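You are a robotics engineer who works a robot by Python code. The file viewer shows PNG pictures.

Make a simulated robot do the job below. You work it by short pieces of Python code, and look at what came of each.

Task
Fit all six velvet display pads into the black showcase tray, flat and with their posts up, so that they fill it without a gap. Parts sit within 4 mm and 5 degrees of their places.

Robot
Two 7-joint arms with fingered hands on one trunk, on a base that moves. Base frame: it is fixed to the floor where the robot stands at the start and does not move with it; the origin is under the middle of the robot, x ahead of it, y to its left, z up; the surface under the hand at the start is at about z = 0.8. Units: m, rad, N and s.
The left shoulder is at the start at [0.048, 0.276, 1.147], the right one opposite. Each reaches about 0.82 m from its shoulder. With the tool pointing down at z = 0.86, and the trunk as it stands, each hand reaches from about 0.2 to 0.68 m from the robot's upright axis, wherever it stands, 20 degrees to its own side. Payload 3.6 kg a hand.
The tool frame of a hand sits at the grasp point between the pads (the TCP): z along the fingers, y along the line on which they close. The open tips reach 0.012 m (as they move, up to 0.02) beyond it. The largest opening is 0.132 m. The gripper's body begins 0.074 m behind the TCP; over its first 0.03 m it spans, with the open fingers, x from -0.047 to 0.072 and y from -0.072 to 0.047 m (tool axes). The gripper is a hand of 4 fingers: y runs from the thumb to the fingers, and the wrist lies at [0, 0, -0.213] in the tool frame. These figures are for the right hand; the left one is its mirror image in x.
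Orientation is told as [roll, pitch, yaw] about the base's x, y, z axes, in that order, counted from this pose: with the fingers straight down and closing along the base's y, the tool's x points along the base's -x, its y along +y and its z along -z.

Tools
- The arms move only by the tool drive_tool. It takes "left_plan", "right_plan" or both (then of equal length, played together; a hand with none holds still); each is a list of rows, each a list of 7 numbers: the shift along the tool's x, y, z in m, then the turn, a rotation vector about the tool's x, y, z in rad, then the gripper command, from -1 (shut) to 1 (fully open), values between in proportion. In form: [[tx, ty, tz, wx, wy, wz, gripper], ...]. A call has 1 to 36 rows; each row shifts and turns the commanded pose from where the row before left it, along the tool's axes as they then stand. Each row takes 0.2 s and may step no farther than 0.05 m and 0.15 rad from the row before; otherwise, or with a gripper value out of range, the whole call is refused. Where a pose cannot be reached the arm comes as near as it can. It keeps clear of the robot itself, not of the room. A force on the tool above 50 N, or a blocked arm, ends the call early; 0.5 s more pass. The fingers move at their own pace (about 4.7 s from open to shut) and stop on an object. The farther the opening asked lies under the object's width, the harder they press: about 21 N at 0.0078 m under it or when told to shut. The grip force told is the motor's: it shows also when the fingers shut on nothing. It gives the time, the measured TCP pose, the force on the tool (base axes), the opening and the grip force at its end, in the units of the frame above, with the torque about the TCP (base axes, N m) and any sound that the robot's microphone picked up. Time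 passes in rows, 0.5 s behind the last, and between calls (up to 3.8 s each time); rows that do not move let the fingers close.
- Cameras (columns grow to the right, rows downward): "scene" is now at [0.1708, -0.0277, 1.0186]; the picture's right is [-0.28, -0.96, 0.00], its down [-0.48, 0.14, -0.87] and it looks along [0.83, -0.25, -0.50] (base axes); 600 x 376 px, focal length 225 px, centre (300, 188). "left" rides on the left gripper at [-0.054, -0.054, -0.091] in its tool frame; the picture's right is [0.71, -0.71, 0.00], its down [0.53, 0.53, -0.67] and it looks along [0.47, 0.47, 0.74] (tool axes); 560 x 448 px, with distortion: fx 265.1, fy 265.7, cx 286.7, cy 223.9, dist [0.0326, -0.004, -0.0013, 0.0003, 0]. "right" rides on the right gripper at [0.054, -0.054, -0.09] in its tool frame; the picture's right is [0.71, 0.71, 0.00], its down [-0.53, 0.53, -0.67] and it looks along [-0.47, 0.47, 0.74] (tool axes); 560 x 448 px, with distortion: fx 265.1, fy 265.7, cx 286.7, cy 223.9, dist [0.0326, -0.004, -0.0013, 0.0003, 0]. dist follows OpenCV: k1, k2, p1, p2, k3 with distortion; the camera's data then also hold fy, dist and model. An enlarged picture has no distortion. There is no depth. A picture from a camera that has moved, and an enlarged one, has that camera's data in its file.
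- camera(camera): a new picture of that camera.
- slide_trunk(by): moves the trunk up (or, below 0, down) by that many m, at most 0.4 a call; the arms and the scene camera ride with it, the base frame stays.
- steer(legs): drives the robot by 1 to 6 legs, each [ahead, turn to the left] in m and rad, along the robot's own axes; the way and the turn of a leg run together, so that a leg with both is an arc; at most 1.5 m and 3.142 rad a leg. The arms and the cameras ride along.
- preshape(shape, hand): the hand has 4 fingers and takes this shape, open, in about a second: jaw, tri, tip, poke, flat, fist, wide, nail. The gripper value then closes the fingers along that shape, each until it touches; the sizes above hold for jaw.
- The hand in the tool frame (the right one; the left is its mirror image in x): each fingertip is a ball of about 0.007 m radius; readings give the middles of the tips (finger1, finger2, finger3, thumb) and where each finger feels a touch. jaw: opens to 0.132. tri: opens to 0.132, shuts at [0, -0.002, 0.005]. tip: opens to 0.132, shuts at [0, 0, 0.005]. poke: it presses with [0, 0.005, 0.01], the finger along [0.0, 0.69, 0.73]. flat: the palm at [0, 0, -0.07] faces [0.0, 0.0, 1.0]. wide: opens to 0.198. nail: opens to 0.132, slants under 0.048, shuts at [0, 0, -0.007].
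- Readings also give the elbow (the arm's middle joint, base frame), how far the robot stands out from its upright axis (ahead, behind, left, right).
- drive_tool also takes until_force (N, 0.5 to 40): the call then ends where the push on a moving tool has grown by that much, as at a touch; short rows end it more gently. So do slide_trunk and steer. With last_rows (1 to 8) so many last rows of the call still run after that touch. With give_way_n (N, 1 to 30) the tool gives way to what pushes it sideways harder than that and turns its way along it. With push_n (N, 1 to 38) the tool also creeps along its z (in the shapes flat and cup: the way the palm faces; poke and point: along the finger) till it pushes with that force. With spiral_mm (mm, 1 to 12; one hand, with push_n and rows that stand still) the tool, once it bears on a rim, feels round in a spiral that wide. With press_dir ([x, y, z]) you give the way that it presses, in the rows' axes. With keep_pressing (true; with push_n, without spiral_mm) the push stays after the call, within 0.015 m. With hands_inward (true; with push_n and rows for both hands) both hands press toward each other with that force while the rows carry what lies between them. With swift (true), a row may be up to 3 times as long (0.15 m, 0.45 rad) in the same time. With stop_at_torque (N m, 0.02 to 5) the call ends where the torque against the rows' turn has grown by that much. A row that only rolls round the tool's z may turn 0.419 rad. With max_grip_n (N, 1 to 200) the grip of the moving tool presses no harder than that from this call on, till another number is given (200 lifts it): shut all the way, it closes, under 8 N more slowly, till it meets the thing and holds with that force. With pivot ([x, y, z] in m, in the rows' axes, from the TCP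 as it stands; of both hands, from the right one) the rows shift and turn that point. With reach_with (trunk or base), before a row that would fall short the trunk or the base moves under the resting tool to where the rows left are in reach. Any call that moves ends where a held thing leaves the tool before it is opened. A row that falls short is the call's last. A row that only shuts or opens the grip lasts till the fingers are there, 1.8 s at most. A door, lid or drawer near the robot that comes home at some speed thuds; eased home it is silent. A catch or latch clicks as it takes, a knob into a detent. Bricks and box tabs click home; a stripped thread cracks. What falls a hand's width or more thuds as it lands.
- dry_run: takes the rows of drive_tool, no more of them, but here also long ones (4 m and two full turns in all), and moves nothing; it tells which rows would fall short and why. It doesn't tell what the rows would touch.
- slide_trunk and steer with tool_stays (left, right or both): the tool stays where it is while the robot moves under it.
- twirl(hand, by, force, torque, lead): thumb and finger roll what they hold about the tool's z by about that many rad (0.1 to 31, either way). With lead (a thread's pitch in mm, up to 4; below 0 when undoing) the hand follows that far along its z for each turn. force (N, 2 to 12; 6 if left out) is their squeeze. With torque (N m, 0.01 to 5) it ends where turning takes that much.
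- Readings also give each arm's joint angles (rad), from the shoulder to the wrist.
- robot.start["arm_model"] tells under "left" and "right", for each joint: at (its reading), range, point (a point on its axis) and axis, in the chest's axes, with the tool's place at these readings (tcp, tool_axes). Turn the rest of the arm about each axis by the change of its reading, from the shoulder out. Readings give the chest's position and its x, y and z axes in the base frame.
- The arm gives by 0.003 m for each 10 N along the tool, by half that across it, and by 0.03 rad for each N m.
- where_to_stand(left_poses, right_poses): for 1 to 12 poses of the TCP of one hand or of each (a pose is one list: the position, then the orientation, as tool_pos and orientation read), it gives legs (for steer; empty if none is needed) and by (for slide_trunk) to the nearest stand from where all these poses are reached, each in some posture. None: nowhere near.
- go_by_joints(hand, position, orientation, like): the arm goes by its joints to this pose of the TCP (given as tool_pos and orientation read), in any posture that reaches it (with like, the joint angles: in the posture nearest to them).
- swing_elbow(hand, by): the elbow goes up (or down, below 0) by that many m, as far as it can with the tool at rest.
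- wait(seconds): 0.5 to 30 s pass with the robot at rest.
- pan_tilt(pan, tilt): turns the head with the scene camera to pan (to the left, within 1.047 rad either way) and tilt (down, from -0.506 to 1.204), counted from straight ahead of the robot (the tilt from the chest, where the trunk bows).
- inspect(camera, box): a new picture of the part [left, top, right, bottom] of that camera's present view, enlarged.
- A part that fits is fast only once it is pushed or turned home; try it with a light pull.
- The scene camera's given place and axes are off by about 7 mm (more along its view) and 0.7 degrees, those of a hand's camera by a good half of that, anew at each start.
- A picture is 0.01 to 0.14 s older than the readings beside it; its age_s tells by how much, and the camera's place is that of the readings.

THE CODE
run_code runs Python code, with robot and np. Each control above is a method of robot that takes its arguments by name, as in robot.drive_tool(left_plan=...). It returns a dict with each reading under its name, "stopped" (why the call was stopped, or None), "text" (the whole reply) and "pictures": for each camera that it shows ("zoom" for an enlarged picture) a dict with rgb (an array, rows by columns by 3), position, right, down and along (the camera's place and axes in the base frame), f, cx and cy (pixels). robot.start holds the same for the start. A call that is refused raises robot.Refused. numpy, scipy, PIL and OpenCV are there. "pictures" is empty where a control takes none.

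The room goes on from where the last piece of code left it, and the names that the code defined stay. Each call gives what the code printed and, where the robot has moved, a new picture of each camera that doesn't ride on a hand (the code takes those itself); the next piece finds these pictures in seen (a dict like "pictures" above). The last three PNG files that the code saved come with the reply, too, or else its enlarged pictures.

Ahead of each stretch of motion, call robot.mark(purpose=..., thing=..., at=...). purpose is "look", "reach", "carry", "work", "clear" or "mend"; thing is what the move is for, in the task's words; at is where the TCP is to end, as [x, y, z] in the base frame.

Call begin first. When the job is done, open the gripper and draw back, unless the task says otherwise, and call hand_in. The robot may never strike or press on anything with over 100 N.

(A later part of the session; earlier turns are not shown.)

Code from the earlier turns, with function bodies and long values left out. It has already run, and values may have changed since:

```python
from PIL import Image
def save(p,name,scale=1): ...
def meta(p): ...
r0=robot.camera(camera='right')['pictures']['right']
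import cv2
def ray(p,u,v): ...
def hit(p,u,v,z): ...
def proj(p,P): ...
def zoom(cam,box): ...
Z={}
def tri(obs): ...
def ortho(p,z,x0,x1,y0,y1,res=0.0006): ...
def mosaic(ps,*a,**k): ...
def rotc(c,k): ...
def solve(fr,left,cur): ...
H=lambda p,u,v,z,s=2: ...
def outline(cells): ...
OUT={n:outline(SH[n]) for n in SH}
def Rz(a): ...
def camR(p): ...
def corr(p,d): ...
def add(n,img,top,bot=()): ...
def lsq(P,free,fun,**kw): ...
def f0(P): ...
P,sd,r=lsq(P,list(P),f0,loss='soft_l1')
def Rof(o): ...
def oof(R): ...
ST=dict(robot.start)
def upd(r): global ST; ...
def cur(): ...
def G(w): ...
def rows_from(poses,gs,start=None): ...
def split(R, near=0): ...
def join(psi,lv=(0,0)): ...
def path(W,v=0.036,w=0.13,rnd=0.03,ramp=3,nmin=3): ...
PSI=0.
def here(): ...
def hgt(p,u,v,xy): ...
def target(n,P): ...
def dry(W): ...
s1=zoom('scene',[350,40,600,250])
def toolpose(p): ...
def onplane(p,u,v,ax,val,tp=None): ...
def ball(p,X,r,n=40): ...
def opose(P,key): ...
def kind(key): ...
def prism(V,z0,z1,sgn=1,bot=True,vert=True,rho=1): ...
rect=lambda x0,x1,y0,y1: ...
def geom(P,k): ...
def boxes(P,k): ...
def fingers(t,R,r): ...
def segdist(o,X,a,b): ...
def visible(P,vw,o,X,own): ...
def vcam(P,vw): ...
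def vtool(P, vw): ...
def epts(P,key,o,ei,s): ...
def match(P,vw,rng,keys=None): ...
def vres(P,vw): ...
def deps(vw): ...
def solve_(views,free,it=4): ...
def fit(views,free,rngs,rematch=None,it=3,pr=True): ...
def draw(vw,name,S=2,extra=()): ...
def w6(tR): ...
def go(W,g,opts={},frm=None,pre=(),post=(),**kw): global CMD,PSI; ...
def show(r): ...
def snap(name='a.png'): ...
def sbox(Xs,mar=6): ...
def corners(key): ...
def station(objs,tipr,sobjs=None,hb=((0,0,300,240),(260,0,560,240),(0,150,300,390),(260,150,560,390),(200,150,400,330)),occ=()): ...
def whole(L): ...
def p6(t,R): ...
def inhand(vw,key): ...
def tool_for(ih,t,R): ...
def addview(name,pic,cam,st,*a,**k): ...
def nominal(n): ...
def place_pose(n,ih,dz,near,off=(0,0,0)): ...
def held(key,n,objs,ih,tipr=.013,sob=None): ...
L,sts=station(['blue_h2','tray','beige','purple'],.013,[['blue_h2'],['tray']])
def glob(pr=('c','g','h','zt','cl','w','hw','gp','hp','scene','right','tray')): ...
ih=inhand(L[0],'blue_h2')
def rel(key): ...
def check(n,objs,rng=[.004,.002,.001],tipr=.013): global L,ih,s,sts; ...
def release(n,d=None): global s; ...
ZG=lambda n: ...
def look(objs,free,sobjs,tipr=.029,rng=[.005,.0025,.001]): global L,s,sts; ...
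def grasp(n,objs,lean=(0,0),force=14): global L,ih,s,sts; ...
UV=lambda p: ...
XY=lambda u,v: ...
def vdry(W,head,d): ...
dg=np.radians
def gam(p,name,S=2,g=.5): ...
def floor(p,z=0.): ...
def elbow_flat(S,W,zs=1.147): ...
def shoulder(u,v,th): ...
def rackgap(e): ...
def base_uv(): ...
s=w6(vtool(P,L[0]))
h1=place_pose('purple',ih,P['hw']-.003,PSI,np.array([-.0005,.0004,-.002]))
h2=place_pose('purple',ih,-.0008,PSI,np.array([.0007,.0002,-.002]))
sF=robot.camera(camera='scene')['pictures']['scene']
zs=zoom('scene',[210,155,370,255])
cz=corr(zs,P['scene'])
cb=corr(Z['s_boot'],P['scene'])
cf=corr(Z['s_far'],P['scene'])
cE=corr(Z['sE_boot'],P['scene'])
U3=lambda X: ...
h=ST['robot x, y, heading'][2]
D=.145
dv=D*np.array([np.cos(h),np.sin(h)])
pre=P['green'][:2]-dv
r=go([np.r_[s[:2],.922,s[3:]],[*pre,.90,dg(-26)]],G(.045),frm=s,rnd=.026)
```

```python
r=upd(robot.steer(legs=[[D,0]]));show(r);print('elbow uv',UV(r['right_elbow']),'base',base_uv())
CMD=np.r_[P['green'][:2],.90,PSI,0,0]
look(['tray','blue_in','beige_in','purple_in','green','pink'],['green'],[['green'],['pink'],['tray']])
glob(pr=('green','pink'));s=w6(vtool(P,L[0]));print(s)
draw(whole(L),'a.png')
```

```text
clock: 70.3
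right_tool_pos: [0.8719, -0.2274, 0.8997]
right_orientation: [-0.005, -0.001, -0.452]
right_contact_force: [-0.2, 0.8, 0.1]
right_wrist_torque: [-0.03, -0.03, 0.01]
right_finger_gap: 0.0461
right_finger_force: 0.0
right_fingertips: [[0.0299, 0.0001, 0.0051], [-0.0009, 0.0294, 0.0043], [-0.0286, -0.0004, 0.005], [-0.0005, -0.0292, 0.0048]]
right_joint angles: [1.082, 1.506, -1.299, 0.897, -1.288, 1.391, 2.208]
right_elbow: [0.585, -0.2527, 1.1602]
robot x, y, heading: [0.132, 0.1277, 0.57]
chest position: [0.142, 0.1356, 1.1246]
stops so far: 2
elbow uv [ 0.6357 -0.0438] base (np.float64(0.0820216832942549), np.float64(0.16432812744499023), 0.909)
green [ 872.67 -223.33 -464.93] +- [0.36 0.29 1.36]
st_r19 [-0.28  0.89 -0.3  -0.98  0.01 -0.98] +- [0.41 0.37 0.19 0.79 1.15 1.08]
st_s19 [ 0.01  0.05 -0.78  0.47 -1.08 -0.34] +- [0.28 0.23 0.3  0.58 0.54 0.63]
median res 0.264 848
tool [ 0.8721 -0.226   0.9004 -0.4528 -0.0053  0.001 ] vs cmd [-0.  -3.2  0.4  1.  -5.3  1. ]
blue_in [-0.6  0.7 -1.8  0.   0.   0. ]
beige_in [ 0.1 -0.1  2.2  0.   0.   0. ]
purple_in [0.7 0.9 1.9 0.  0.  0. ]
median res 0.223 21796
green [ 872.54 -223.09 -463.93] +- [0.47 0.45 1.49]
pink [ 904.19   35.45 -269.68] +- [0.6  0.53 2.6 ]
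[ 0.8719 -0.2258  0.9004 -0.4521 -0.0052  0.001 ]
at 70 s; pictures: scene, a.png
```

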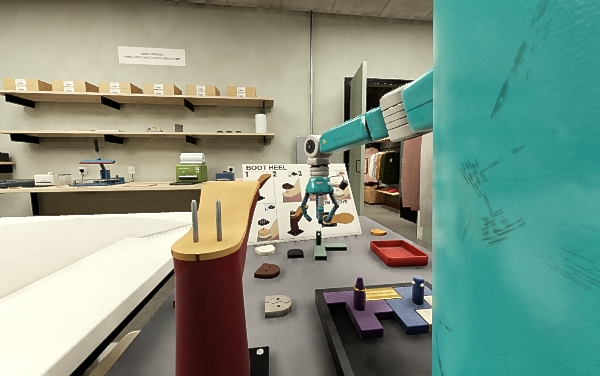

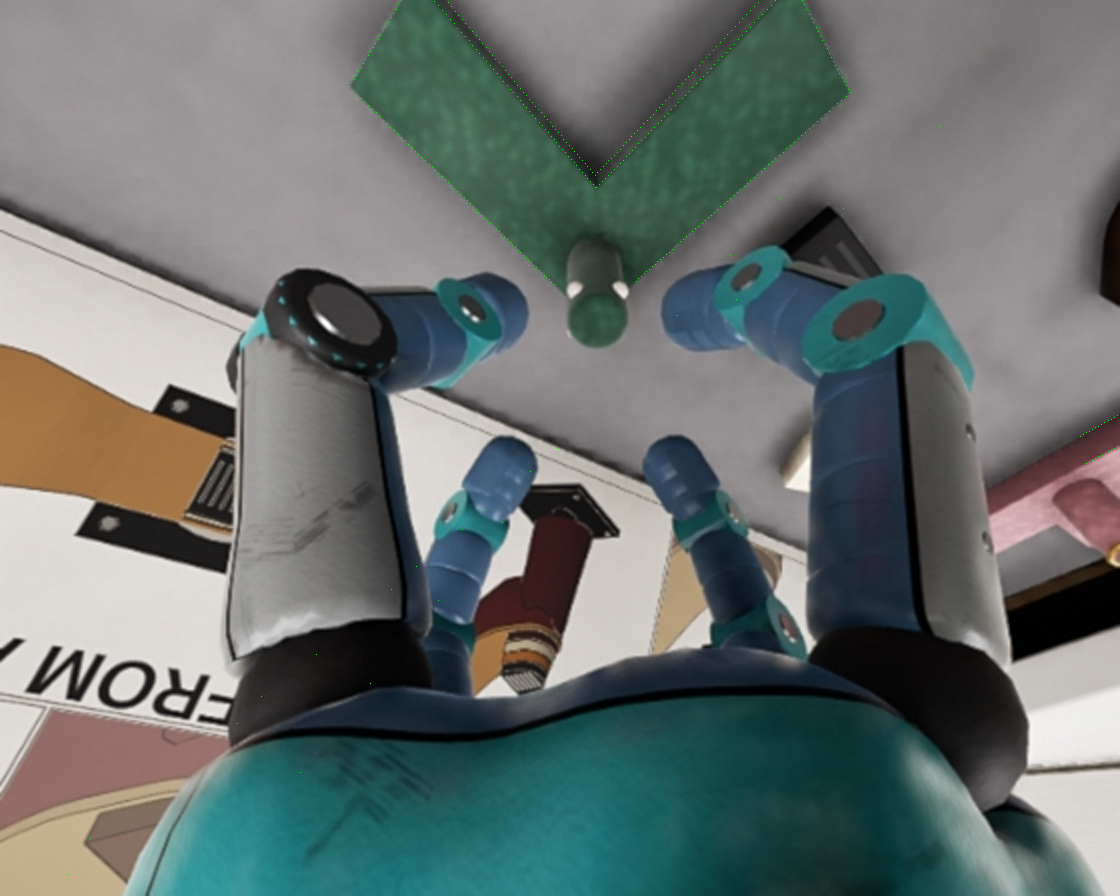

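```python
Z['sG_boot']=zoom('scene',[150,160,310,260])
grasp('green',['tray','blue_in','beige_in','purple_in','pink'],force=17)
```

```text
8 rows; err [-0.9 -1.9 -0.1  0.8  5.4 -0.4]
clock: 73.9
right_tool_pos: [0.8711, -0.2261, 0.8391]
right_orientation: [0.005, 0.002, -0.453]
right_contact_force: [0.6, 0.4, 0.7]
right_mean force: [-0.02, -0.04, 0.19]
right_wrist_torque: [0.01, 0.03, -0.01]
right_finger_gap: 0.013
right_finger_force: 12.2
right_fingertips: [[0.0122, 0.0001, 0.0052], [-0.0001, 0.0135, 0.0055], [-0.0125, 0.0001, 0.005], [-0.0004, -0.014, 0.0048]]
right_touch: [[0.0087, 0.0001, 0.005], [-0.0002, 0.0086, 0.0057], [-0.0087, 0.0004, 0.0048], [0.0003, -0.0091, 0.0045]]
right_joint angles: [0.976, 1.426, -1.302, 0.838, -1.255, 1.276, 2.178]
right_elbow: [0.5909, -0.2407, 1.1284]
right joints allow a turn about the tool's z of: [0.873, -5.061]
robot x, y, heading: [0.1318, 0.1275, 0.572]
chest position: [0.1416, 0.1353, 1.1246]
stops so far: 2
green_h0 [ 873.59 -225.37 -503.54  800.49    1.72   -2.63] +- [0.54 0.38 1.43 0.27 1.69 2.58]
st_r20 [ 0.55  0.87  0.32 -0.1  -0.2  -0.43] +- [0.52 0.45 0.26 0.99 1.17 1.09]
st_s20 [ 0.06  0.04 -0.21  0.6  -0.14  0.15] +- [0.3  0.24 0.35 0.63 0.66 0.68]
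median res 0.278 799
in hand [-0.001   0.0002 -0.0507  0.0381 -0.0017 -0.0024] tool [ 0.8725 -0.2252  0.8386 -0.4528  0.0043 -0.0012] [ 0.5 -1.1 -0.6  1.   4.3 -1.2]
at 74 s; pictures: scene, a.png, b.png
```

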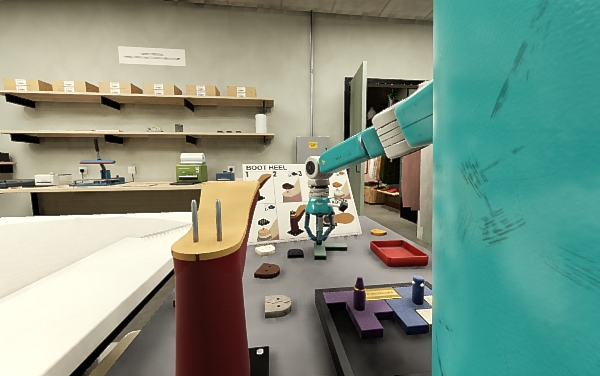

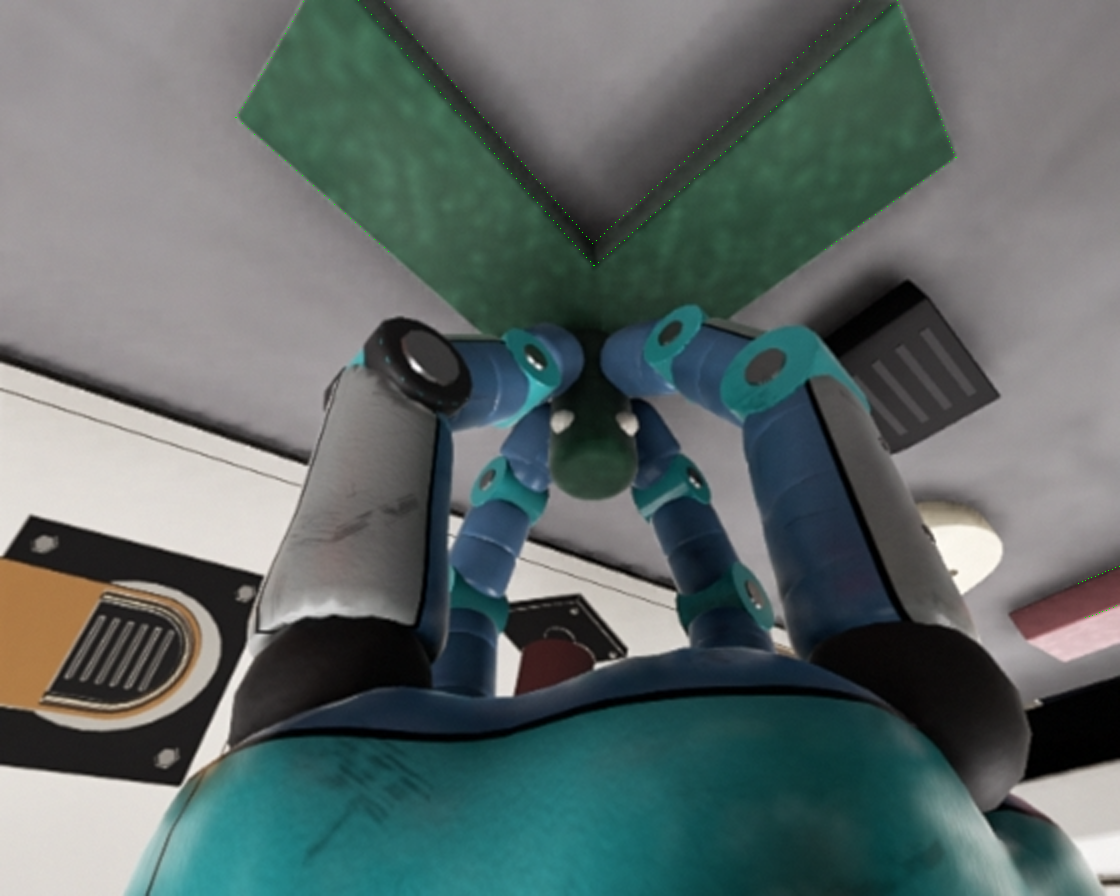

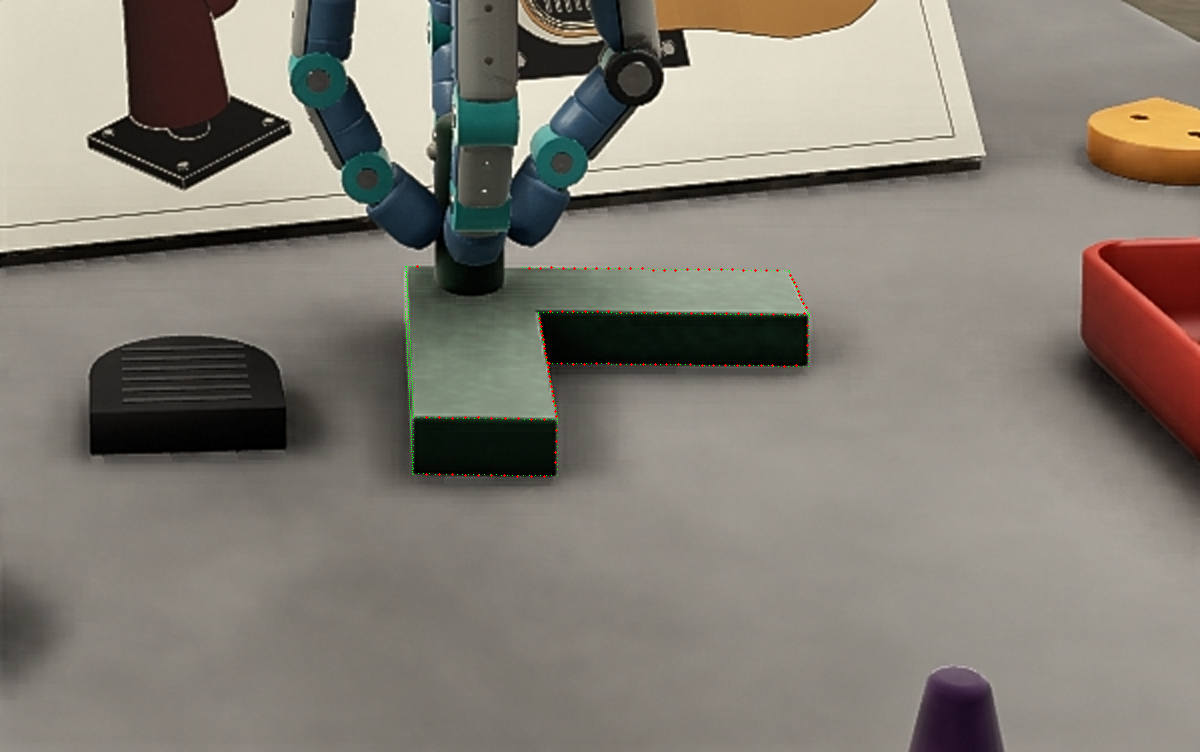

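```python
robot.mark(purpose='carry',thing='green velvet display pad',at=list(map(float,place_pose('green',ih,0,2.85)[:3])))
r=go([np.r_[s[:2],.905,s[3:]],np.r_[XY(.765,.12),.95,dg(55),0,0]],-1,frm=s,rnd=.035,w=.14,v=.039)
print('elbow uv',UV(r['right_elbow']))
IN=['tray','blue_in','beige_in','purple_in']
check('green',IN,rng=[.008,.004,.002,.001]);draw(L[-2],'b.png');draw(whole(L),'a.png')
```

```text
15 rows; err [-1.5  0.1  0.4 -5.9 -4.7  2.1]
clock: 77.4
right_tool_pos: [0.7599, -0.1411, 0.9504]
right_orientation: [-0.001, 0.005, 0.954]
right_contact_force: [0.4, 0.1, 0.2]
right_wrist_torque: [0.01, -0.03, -0.02]
right_finger_gap: 0.0135
right_finger_force: 17.2
right_fingertips: [[0.0122, 0.0001, 0.0052], [0.0001, 0.0118, 0.0051], [-0.0125, 0.0001, 0.005], [-0.0004, -0.014, 0.0048]]
right_touch: [[0.0077, 0.0003, 0.005], [0.0005, 0.0091, 0.006], [-0.0097, 0.0, 0.0057], [0.0, -0.0089, 0.0052]]
right_joint angles: [1.052, 1.813, -1.164, 1.696, -1.321, 1.382, 1.332]
right_elbow: [0.5238, -0.3058, 1.2107]
right joints allow a turn about the tool's z of: [1.571, -4.189]
robot x, y, heading: [0.1318, 0.1275, 0.572]
chest position: [0.1416, 0.1352, 1.1246]
stops so far: 2
elbow uv [ 0.5957 -0.1142]
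green_h10 [ 762.52 -138.68  889.51  912.13   26.26  -12.7 ] +- [0.21 0.19 1.52 0.16 2.47 2.74]
st_r21 [ 0.51 -0.78  1.15  1.43  0.7  -0.84] +- [0.26 0.25 0.21 0.94 0.81 0.9 ]
st_s21 [-0.27  0.08 -0.17  0.47 -0.29  0.51] +- [0.29 0.23 0.35 0.64 0.66 0.63]
median res 0.26 758
in hand [-0.0018  0.0004 -0.0652  0.0377  0.0054 -0.0315] 
tool [ 0.7618 -0.1403  0.9499  0.9547 -0.0026  0.0011] vs cmd [ 0.4  1.  -0.1 -5.2 -2.6  1.1] 
rel to place (u,v,yaw,z,rx,ry) [  299.3    78.  -1913.6    99.6    29.     -3.3]
at 77 s; pictures: scene, b.png, a.png
```

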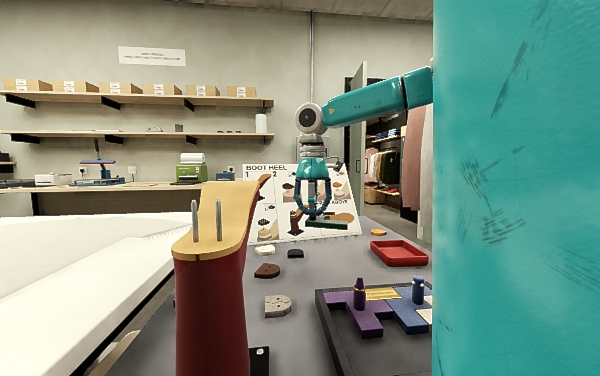

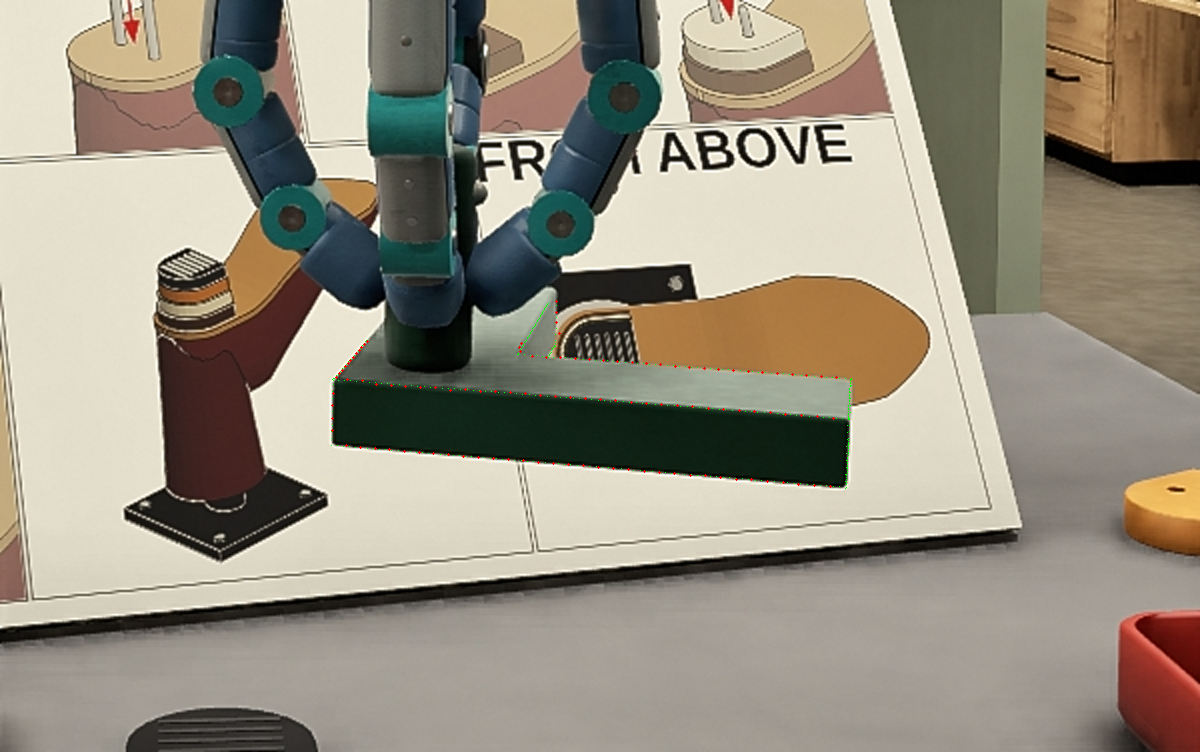

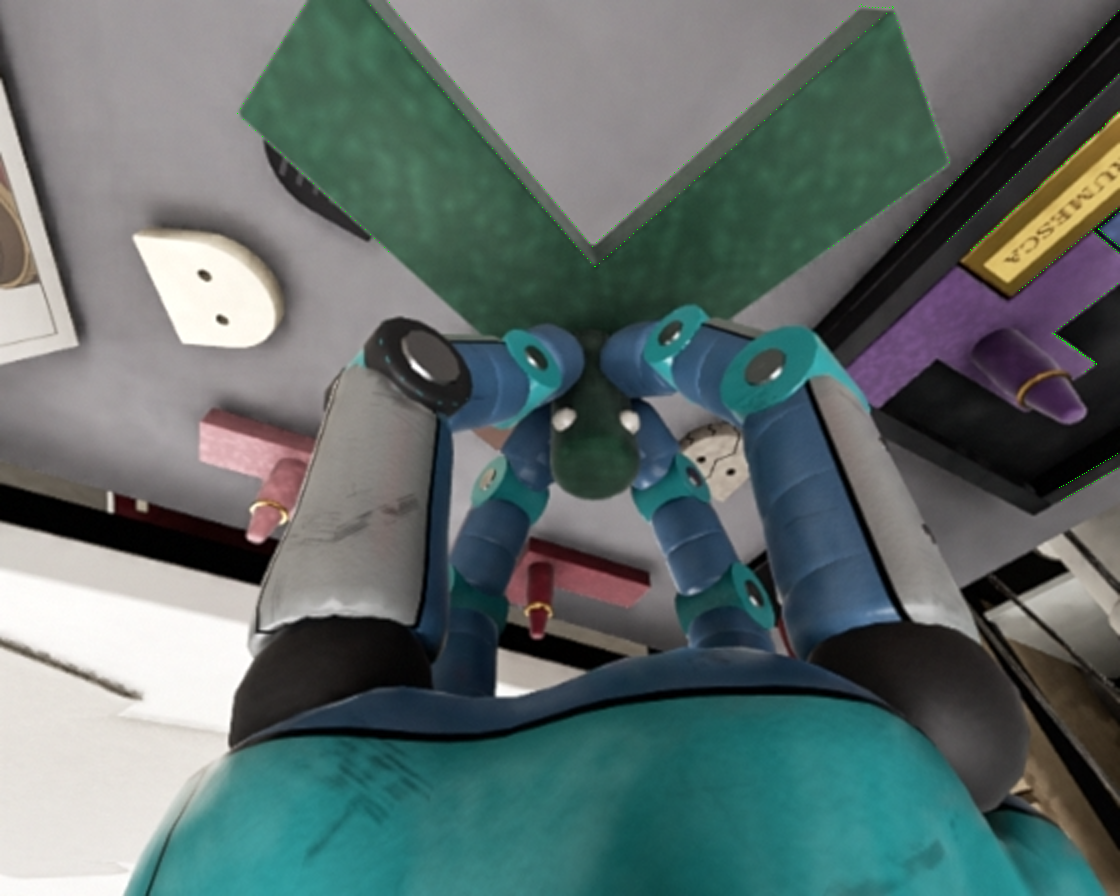

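```python
r=upd(robot.steer(legs=[[-.14,0]]));show(r);print('elbow uv',UV(r['right_elbow']),'base',base_uv())
assert not r['stopped'] and 'leant' not in r['text']
check('green',IN,rng=[.006,.003,.0015,.001])
off=np.array([.0003,.0006,0])
hv=place_pose('green',ih,P['hw']+.008,2.85,off);print(hv)
W=[np.r_[hv[:2],.945,hv[3:]],hv]
def preview(W,frm,**kw):
    poses=path([frm]+[np.r_[w,np.zeros(6-len(w))] for w in W],**kw);S=shoulder(*base_uv());out=[]
    for t,R in poses:
        w=t-R[:,2]*.213;e,D=elbow_flat(S,[*UV(w),w[2]]);out.append((rackgap(e),D))
    out=np.array(out);print(len(poses),'rows; min rack gap',out[:,0].min(),'reach',out[:,1].min(),out[:,1].max())
    t=robot.dry_run(right_plan=rows_from(poses,-1,start=(frm[:3],join(frm[3],frm[4:]))))['text'];print(t);return out[:,0].min()>.075 and 'every row is in reach' in t
ok=preview(W,s,rnd=.02,ramp=4)
draw(whole(L),'a.png')
```

```text
clock: 79.3
right_tool_pos: [0.6413, -0.2171, 0.9494]
right_orientation: [-0.001, 0.005, 0.954]
right_contact_force: [-0.3, 0.3, -0.7]
right_wrist_torque: [-0.01, 0.0, 0.0]
right_finger_gap: 0.0135
right_finger_force: 16.3
right_fingertips: [[0.0122, 0.0001, 0.0052], [0.0001, 0.0118, 0.0051], [-0.0125, 0.0001, 0.005], [-0.0004, -0.014, 0.0048]]
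right_touch: [[0.0084, -0.0003, 0.0049], [0.0, 0.0084, 0.0053], [-0.0095, -0.0003, 0.0055], [-0.0001, -0.0087, 0.0053]]
right_joint angles: [1.052, 1.813, -1.164, 1.696, -1.321, 1.382, 1.333]
right_elbow: [0.4114, -0.3819, 1.2116]
robot x, y, heading: [0.0157, 0.0548, 0.574]
chest position: [0.0227, 0.0574, 1.1249]
stops so far: 2
elbow uv [ 0.515  -0.2234] base (np.float64(-0.003416943970065093), np.float64(0.056902148412036564), 0.913)
green_h11 [ 642.85 -215.54  888.41  912.15   29.05   -8.97] +- [0.24 0.15 1.38 0.12 2.38 2.63]
st_r22 [-1.5   0.72  0.16  0.01  0.74  0.21] +- [0.32 0.24 0.18 0.91 0.84 0.68]
st_s22 [ 0.33  0.02 -0.18  0.43  0.18  0.13] +- [0.19 0.29 0.23 0.52 0.41 0.57]
median res 0.229 948
in hand [-0.0017  0.0004 -0.0648  0.0373  0.0107 -0.032 ] 
tool [ 0.6422 -0.217   0.9494  0.9532 -0.0032  0.0008] vs cmd [-119.1  -75.8   -0.6   -6.7   -3.2    0.8] 
rel to place (u,v,yaw,z,rx,ry) [  212.    -34.2 -1914.7    99.6    30.4     1.2]
[ 0.4552 -0.1125  0.8714  2.8679  0.0016 -0.0337]
21 rows; min rack gap 0.10043324167631995 reach 0.2424660180624752 0.4373340557053316
every row is in reach
right fingertips at the last pose, as now bent (base frame): [[0.466, -0.116, 0.867], [0.451, -0.124, 0.867], [0.442, -0.109, 0.866], [0.458, -0.1, 0.867]]
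at 79 s; pictures: scene, a.png
```

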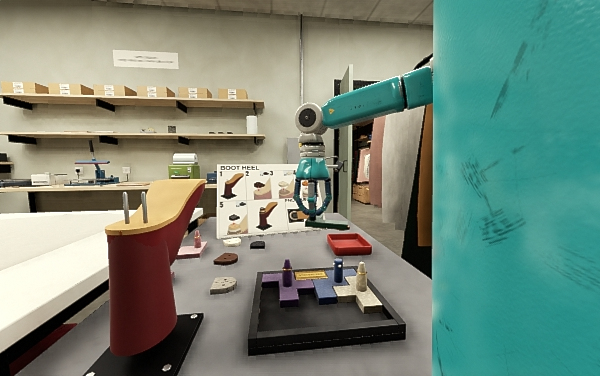

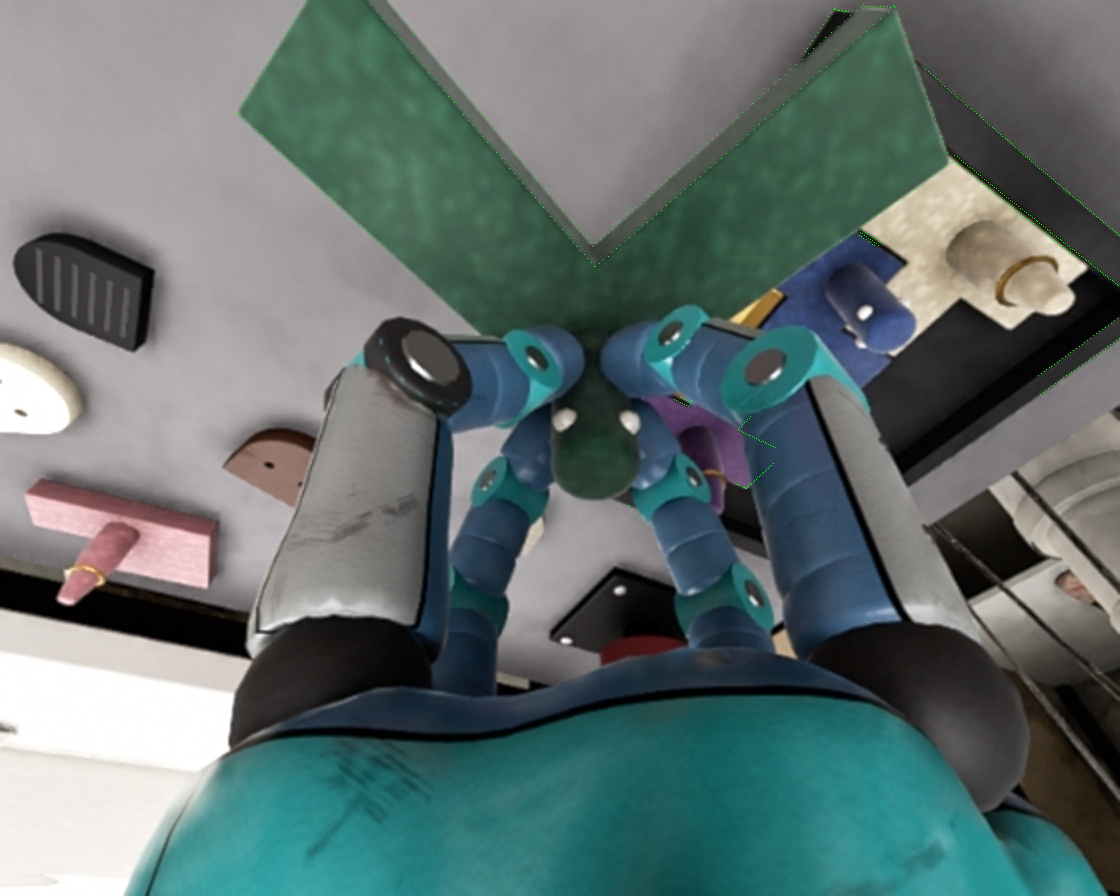

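```python
hv=place_pose('green',ih,P['hw']+.004,2.85,off);W=[np.r_[hv[:2],.942,hv[3:]],hv]
r=go(W,-1,frm=s,rnd=.02,ramp=4,post=[-1]);print('elbow uv',UV(r['right_elbow']))
check('green',IN);draw(L[-2],'b.png');draw(whole(L),'a.png')
```

```text
22 rows; err [-0.6 -0.3  0.6 -1.7  0.8  1.8]
clock: 84.2
right_tool_pos: [0.4546, -0.1128, 0.868]
right_orientation: [-0.011, 0.03, 2.866]
right_contact_force: [0.5, -0.3, 0.1]
right_wrist_torque: [-0.02, 0.02, 0.0]
right_finger_gap: 0.0134
right_finger_force: 17.2
right_fingertips: [[0.0122, 0.0001, 0.0052], [0.0001, 0.0118, 0.0051], [-0.0125, 0.0001, 0.005], [-0.0004, -0.014, 0.0048]]
right_touch: [[0.0085, 0.0002, 0.0052], [0.0003, 0.0085, 0.0054], [-0.0086, -0.0003, 0.0049], [0.0001, -0.0086, 0.0048]]
right_joint angles: [0.942, 1.756, -1.213, 2.478, -1.73, 1.185, 0.291]
right_elbow: [0.4168, -0.3771, 1.1929]
right joints allow a turn about the tool's z of: [2.618, -3.316]
robot x, y, heading: [0.0159, 0.055, 0.574]
chest position: [0.0231, 0.0577, 1.1249]
stops so far: 2
elbow uv [ 0.5185 -0.217 ]
green_h12 [ 455.76 -110.8  2796.22  830.41   10.05    3.01] +- [0.1  0.08 1.31 0.11 1.78 2.1 ]
st_r23 [-0.21 -0.07 -0.79 -1.26  0.39 -1.06] +- [0.2  0.15 0.12 0.77 1.13 0.75]
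st_s23 [ 0.25 -0.01 -0.28  0.47  0.05  0.12] +- [0.18 0.27 0.23 0.55 0.47 0.54]
median res 0.255 901
in hand [-0.0018  0.0001 -0.07    0.0369  0.0028 -0.036 ] 
tool [ 0.4564 -0.1113  0.8673  2.866   0.003  -0.0324] vs cmd [ 1.2  1.3 -0.1 -1.9  1.3  1.3] 
rel to place (u,v,yaw,z,rx,ry) [ 0.7  2.4 -6.9 17.9  8.5  6.2]
at 84 s; pictures: scene, b.png, a.png
```

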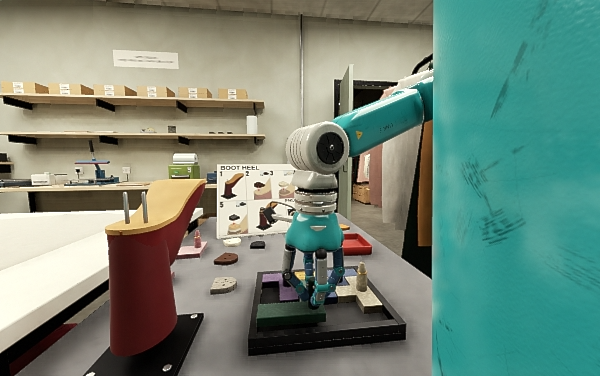

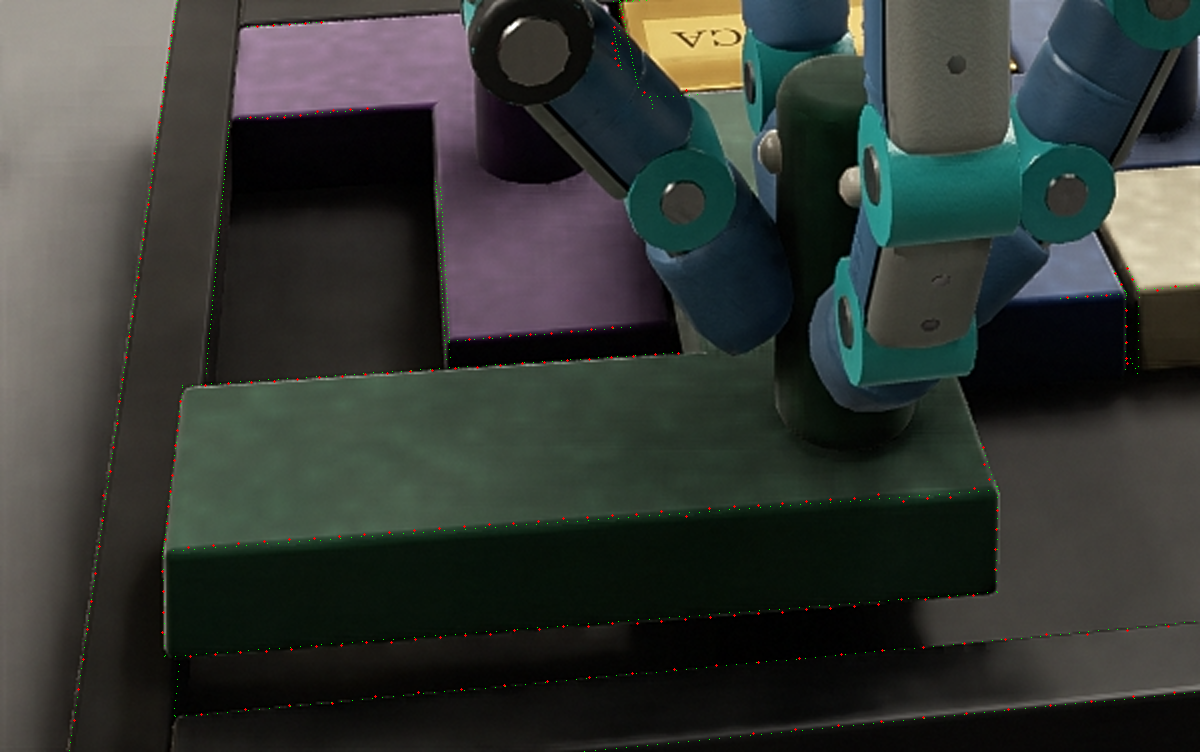

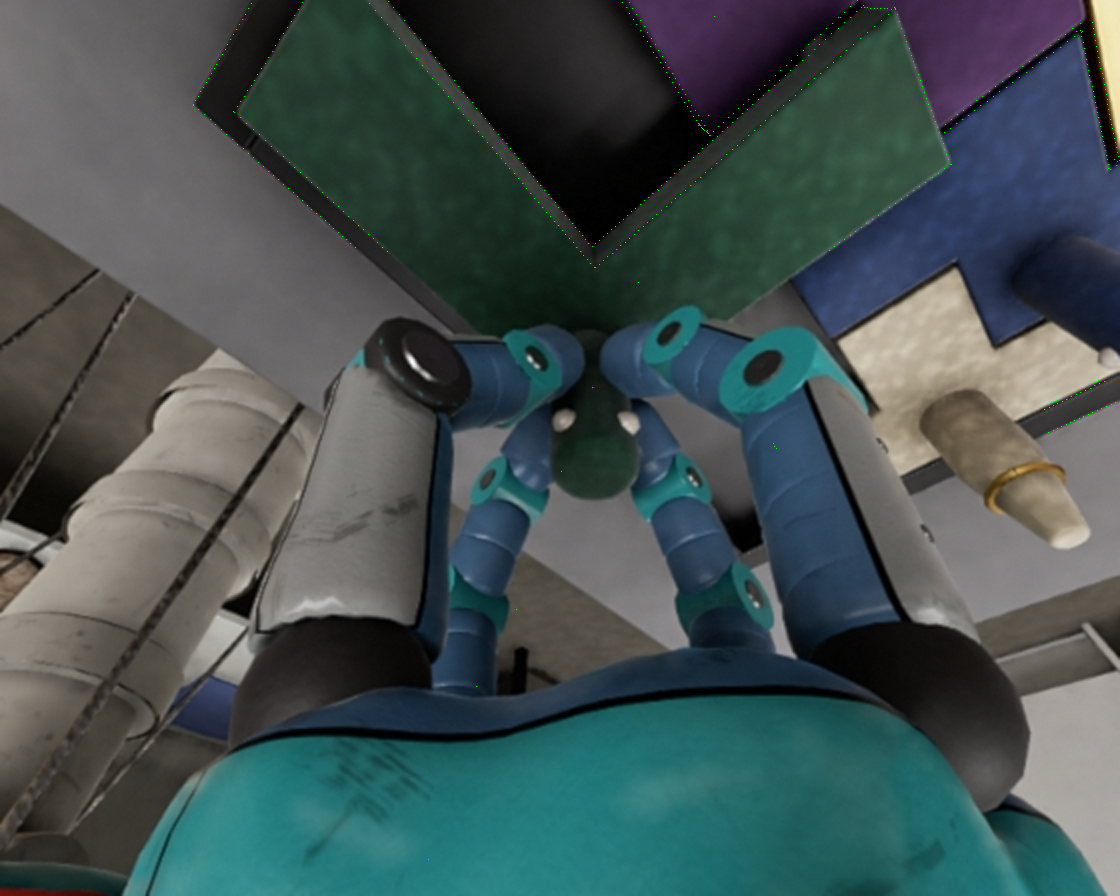

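```python
off=np.array([.0004,.0004,.002])
hv=place_pose('green',ih,P['hw']+.0015,PSI,off)
r=go([hv],-1,frm=s,nmin=2,ramp=1,post=[-1])
key=check('green',IN)
def gaps(key,others):
    t,R=opose(P,'tray')
    def poly(k,z=0):
        V,N=OUT[kind(k)];a,B=opose(P,k);X=np.c_[V*P['c']+N*P['g'],np.full(len(V),z)];return ((a+X@B.T-t)@R)[:,:2]
    A=poly(key);pts=np.concatenate([np.linspace(A[i],A[(i+1)%len(A)],60) for i in range(len(A))]);c=P['c'];a,b=2.5*c+P['cl'],3*c+P['cl']
    o={'far':a-A[:,0].max(),'near':a+A[:,0].min(),'left':b-A[:,1].max(),'right':b+A[:,1].min()}
    for k,Q in [(k,poly(k)) for k in others if k!='tray']+[('plate',rect(1.5*c+P['gp'],a,-c+P['gp'],c-P['gp']))]:
        o[k]=min(-cv2.pointPolygonTest(np.float32(Q*1000),(float(p[0]*1000),float(p[1]*1000)),True) for p in pts)/1000
    return {k:round(float(v)*1000,2) for k,v in o.items() if v<.006}
print(gaps(key,IN));draw(L[-2],'b.png')
```

```text
3 rows; err [-1.9 -0.9  1.   5.9 -3.8 -0. ]
clock: 85.3
right_tool_pos: [0.4534, -0.1136, 0.8655]
right_orientation: [0.001, 0.037, 2.881]
right_contact_force: [0.5, 0.2, -1.1]
right_wrist_torque: [0.01, -0.01, 0.04]
right_finger_gap: 0.0134
right_finger_force: 17.2
right_fingertips: [[0.0122, 0.0001, 0.0052], [0.0001, 0.0118, 0.0051], [-0.0125, 0.0001, 0.005], [-0.0004, -0.014, 0.0048]]
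right_touch: [[0.0083, 0.0004, 0.0045], [0.0, 0.0092, 0.0054], [-0.009, 0.0, 0.0051], [0.0001, -0.0095, 0.0049]]
right_joint angles: [0.937, 1.747, -1.216, 2.482, -1.744, 1.197, 0.29]
right_elbow: [0.4262, -0.3765, 1.1897]
right joints allow a turn about the tool's z of: [2.618, -3.316]
robot x, y, heading: [0.0159, 0.055, 0.574]
chest position: [0.0231, 0.0577, 1.1249]
stops so far: 2
green_h13 [ 454.52 -112.98 2810.41  827.79   -3.43   -1.9 ] +- [0.1  0.08 1.29 0.11 1.75 1.92]
st_r24 [ 0.07  0.07  0.29 -1.12  0.31 -0.66] +- [0.19 0.14 0.12 0.76 1.13 0.75]
st_s24 [ 0.22 -0.16 -0.15  0.78  0.28  0.37] +- [0.18 0.28 0.24 0.56 0.48 0.55]
median res 0.256 877
in hand [-0.0018  0.0002 -0.0695  0.0368  0.0024 -0.0345] 
tool [ 0.455  -0.1129  0.8647  2.8799 -0.0101 -0.0358] vs cmd [-0.3 -0.2  0.2  4.9 -3.3 -0.4] 
rel to place (u,v,yaw,z,rx,ry) [ 0.3 -0.   7.3 15.3 -2.6 -2.9]
{'near': 0.82, 'left': 1.09, 'blue_in': 0.66, 'purple_in': 1.36}
at 85 s; pictures: scene, b.png
```

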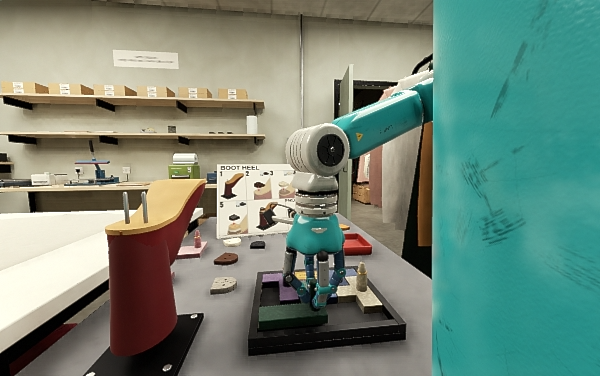

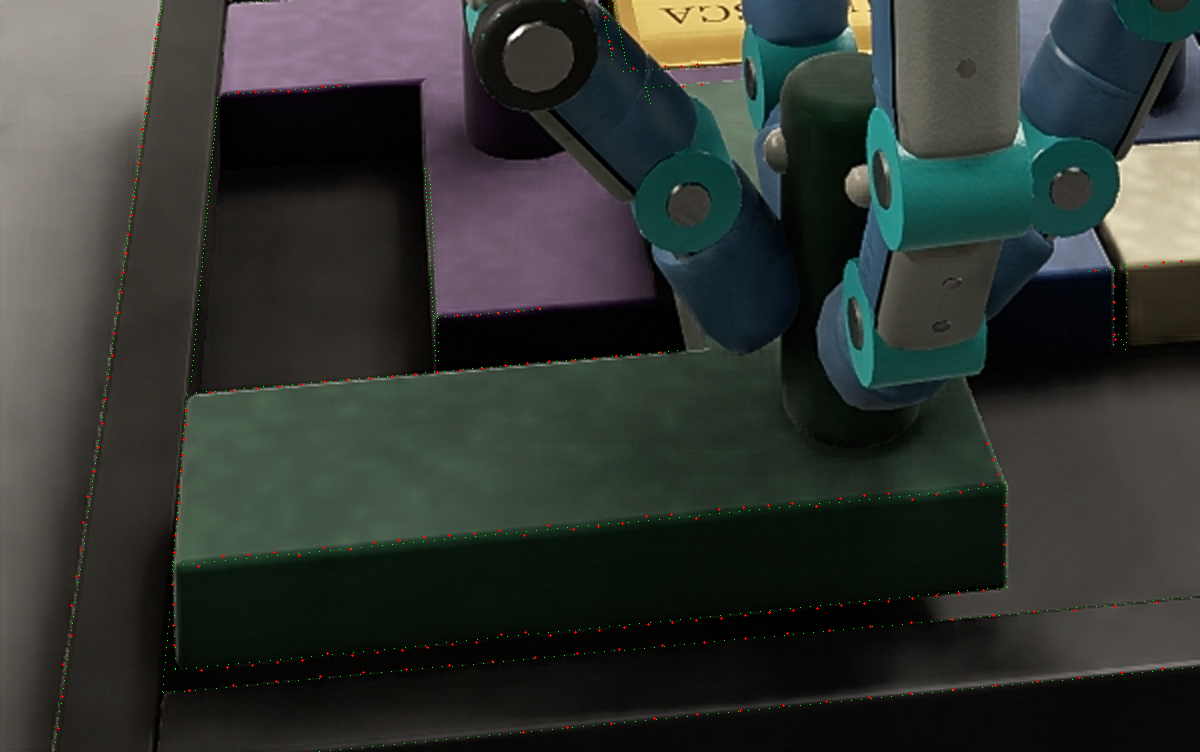

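```python
def lower(n,o1,o2,dz=-.0009):
    global r
    h1=place_pose(n,ih,P['hw']-.003,PSI,np.array(o1)/1000);h2=place_pose(n,ih,dz,PSI,np.array(o2)/1000)
    r=go([h1,h2],-1,frm=s,v=.004,w=.03,ramp=1,rnd=.001,opts=dict(until_force=5))
    key=check(n,IN);print(gaps(key,IN));draw(L[-2],'b.png');draw(whole(L),'a.png')
lower('green',[.4,.15,5],[-.1,.1,3])
```

```text
6 rows; err [-1.5 -1.6  1.8 -4.5  3.9 -2.7]
clock: 87.0
right_tool_pos: [0.4532, -0.1144, 0.8503]
right_orientation: [-0.007, 0.036, 2.871]
right_contact_force: [0.2, 0.0, -0.4]
right_wrist_torque: [0.03, 0.0, 0.0]
right_finger_gap: 0.0134
right_finger_force: 16.9
right_fingertips: [[0.0122, 0.0001, 0.0052], [0.0001, 0.0118, 0.0051], [-0.0125, 0.0001, 0.005], [-0.0004, -0.014, 0.0048]]
right_touch: [[0.0075, -0.0006, 0.0054], [0.0004, 0.0092, 0.0048], [-0.0089, 0.0003, 0.0051], [0.0006, -0.0089, 0.005]]
right_joint angles: [0.901, 1.724, -1.234, 2.471, -1.801, 1.169, 0.312]
right_elbow: [0.4243, -0.3739, 1.183]
right joints allow a turn about the tool's z of: [2.618, -3.316]
robot x, y, heading: [0.0159, 0.055, 0.574]
chest position: [0.0231, 0.0577, 1.1249]
stops so far: 2
green_h14 [ 455.1  -113.06 2805.57  812.78   -0.7   -13.31] +- [0.09 0.08 1.34 0.1  1.78 1.87]
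st_r25 [ 0.71  0.16 -1.1  -1.47 -0.19  0.15] +- [0.17 0.13 0.1  0.75 1.12 0.78]
st_s25 [ 0.12 -0.11 -0.3   0.6  -0.14  0.42] +- [0.19 0.28 0.24 0.57 0.49 0.58]
median res 0.2 765
in hand [-0.0017  0.0003 -0.0669  0.037   0.0044 -0.0247] 
tool [ 0.4554 -0.1131  0.8499  2.8725 -0.003  -0.0383] vs cmd [ 0.6 -0.3  1.3 -3.1  3.8 -4.4] 
rel to place (u,v,yaw,z,rx,ry) [  0.8   0.1   2.5   0.3   3.8 -12.8]
{'near': 1.8, 'left': 1.05, 'blue_in': 0.52, 'purple_in': 0.92}
at 87 s; pictures: scene, b.png, a.png
```

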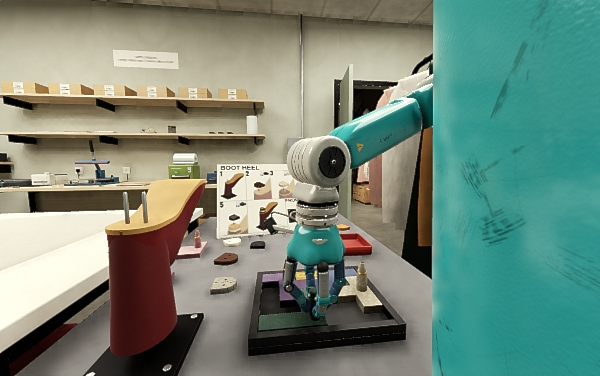

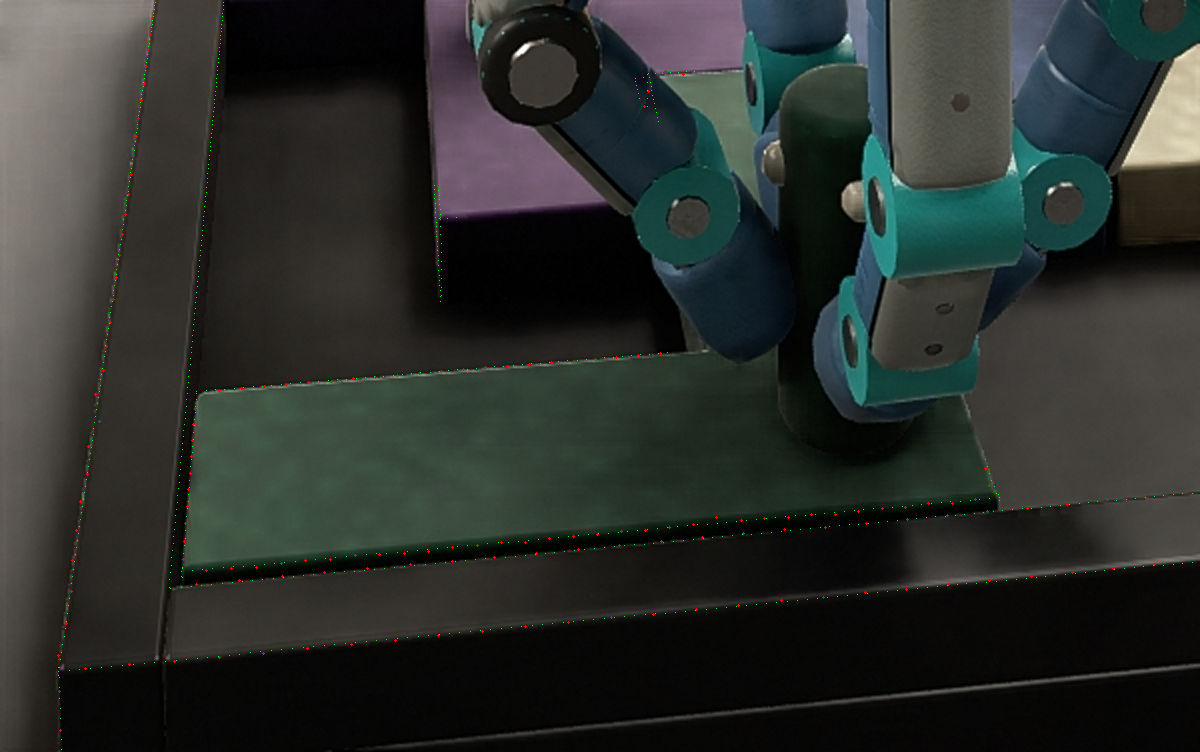

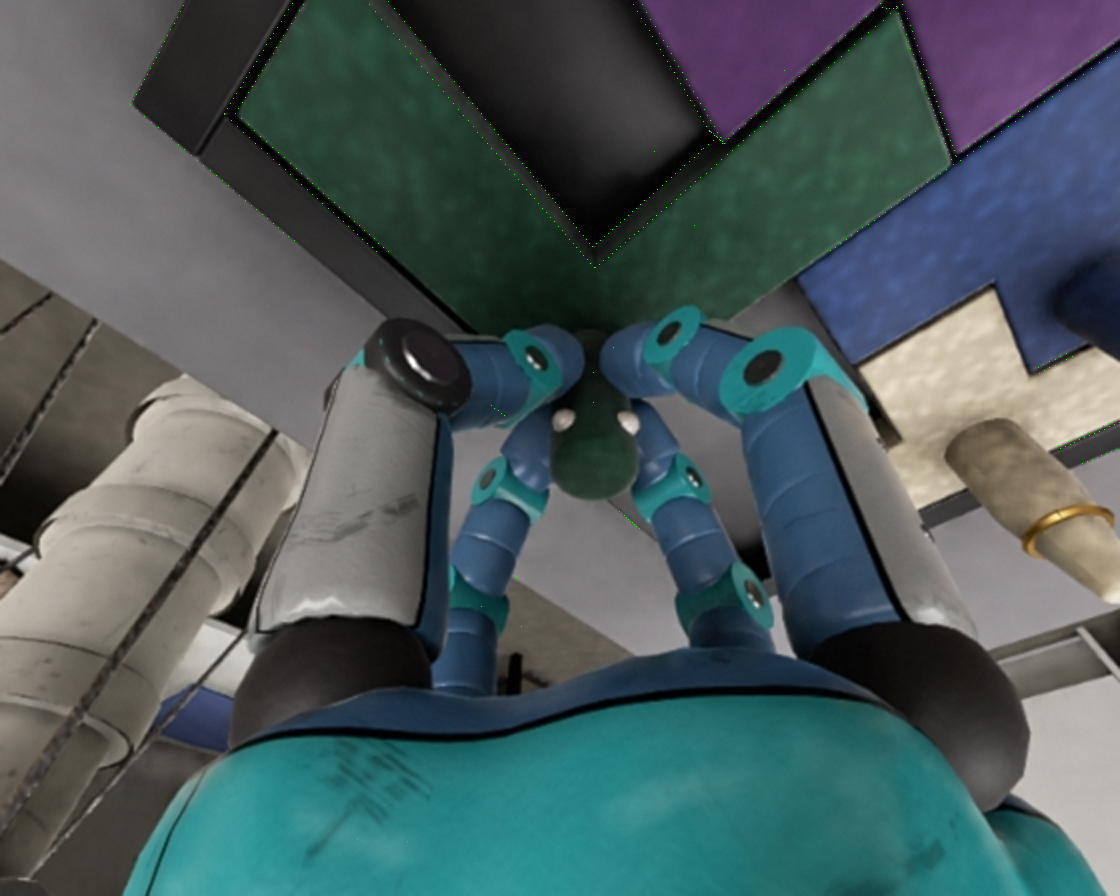

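```python
from scipy.spatial import cKDTree
X3=lambda u,v,z:np.r_[XY(u,v),z]
bu=np.array([.428,.435,.45,.47,.50,.54,.57,.607,.645,.672,.686]);bw=np.array([.004,.022,.033,.036,.031,.031,.036,.042,.036,.020,.003])
btop=np.array([.985,.985,.985,.985,.988,1.0,1.02,1.03,1.033,1.035,1.036]);bbot=np.array([.85,.85,.85,.85,.85,.90,.945,.985,.998,1.008,1.025])
BP=[];SOLE=[]
for u in np.arange(.428,.6861,.004):
    w=np.interp(u,bu,bw);t=np.interp(u,bu,btop);b=np.interp(u,bu,bbot);vc=.281-(u-.44)*.005
    SOLE+=[X3(u,vc-w,t),X3(u,vc+w,t)]
    BP+=[X3(u,vc+x,t) for x in np.linspace(-w,w,12)]
    BP+=[X3(u,vc+(w+.003)*np.sign(np.cos(a))*abs(np.cos(a))**(.2 if u<.51 else .8),t-(t-b)*np.sin(a)) for a in np.linspace(0,np.pi,50)]
BP+=[X3(.458,v,z) for v in(.27,.292) for z in np.arange(.985,1.028,.005)]
BP=np.array(BP);SOLE=np.array(SOLE);BT=cKDTree(BP)
def overlay(p,d,Xs,S=2):
    c=corr(p,d);im=cv2.resize(np.asarray(p['rgb']).astype(np.uint8),None,fx=S,fy=S,interpolation=cv2.INTER_CUBIC)
    for X,col in Xs:
        for u,v in proj(c,X)*S:cv2.circle(im,(int(u),int(v)),1,col,-1)
    return im
Image.fromarray(overlay(Z['r_boot'],P['right'],[(BP[::3],(0,255,0)),(SOLE,(255,255,0))])).save('a.png')
Image.fromarray(np.vstack([overlay(Z[k],P['scene'],[(SOLE,(0,255,0))])[:450] for k in('sG_boot','sD_boot','s_boot')])).save('b.png')
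zw=zoom('scene',[240,90,440,330]);c=corr(zw,P['scene']);t,R=vtool(P,L[0]);im=overlay(zw,P['scene'],[],S=3)
def body(t,R,e,tipr=.029):
    B=[(t+R@[0,0,z],q) for z,q in[(-.213,.055),(-.14,.04),(-.115,.04),(-.085,.05)]]+[(t+R@[.062,-.062,-.108],.032)]
    for a,b,q in fingers(t,R,tipr)[:12]:B+=[(a,q),((a+b)/2,q),(b,q)]
    w=t+R@[0,0,-.213];B+=[(w+(e-w)*f,.04 if f<.85 else .062) for f in np.linspace(.15,1,14)]
    return B
for X,q in body(t,R,np.array(ST['right_elbow']),.013):cv2.polylines(im,[np.int32(ball(c,X,q)*3)],True,(255,255,0),1)
Image.fromarray(im).save('c.png')
```

```text
at 87 s; pictures: a.png, b.png, c.png
```

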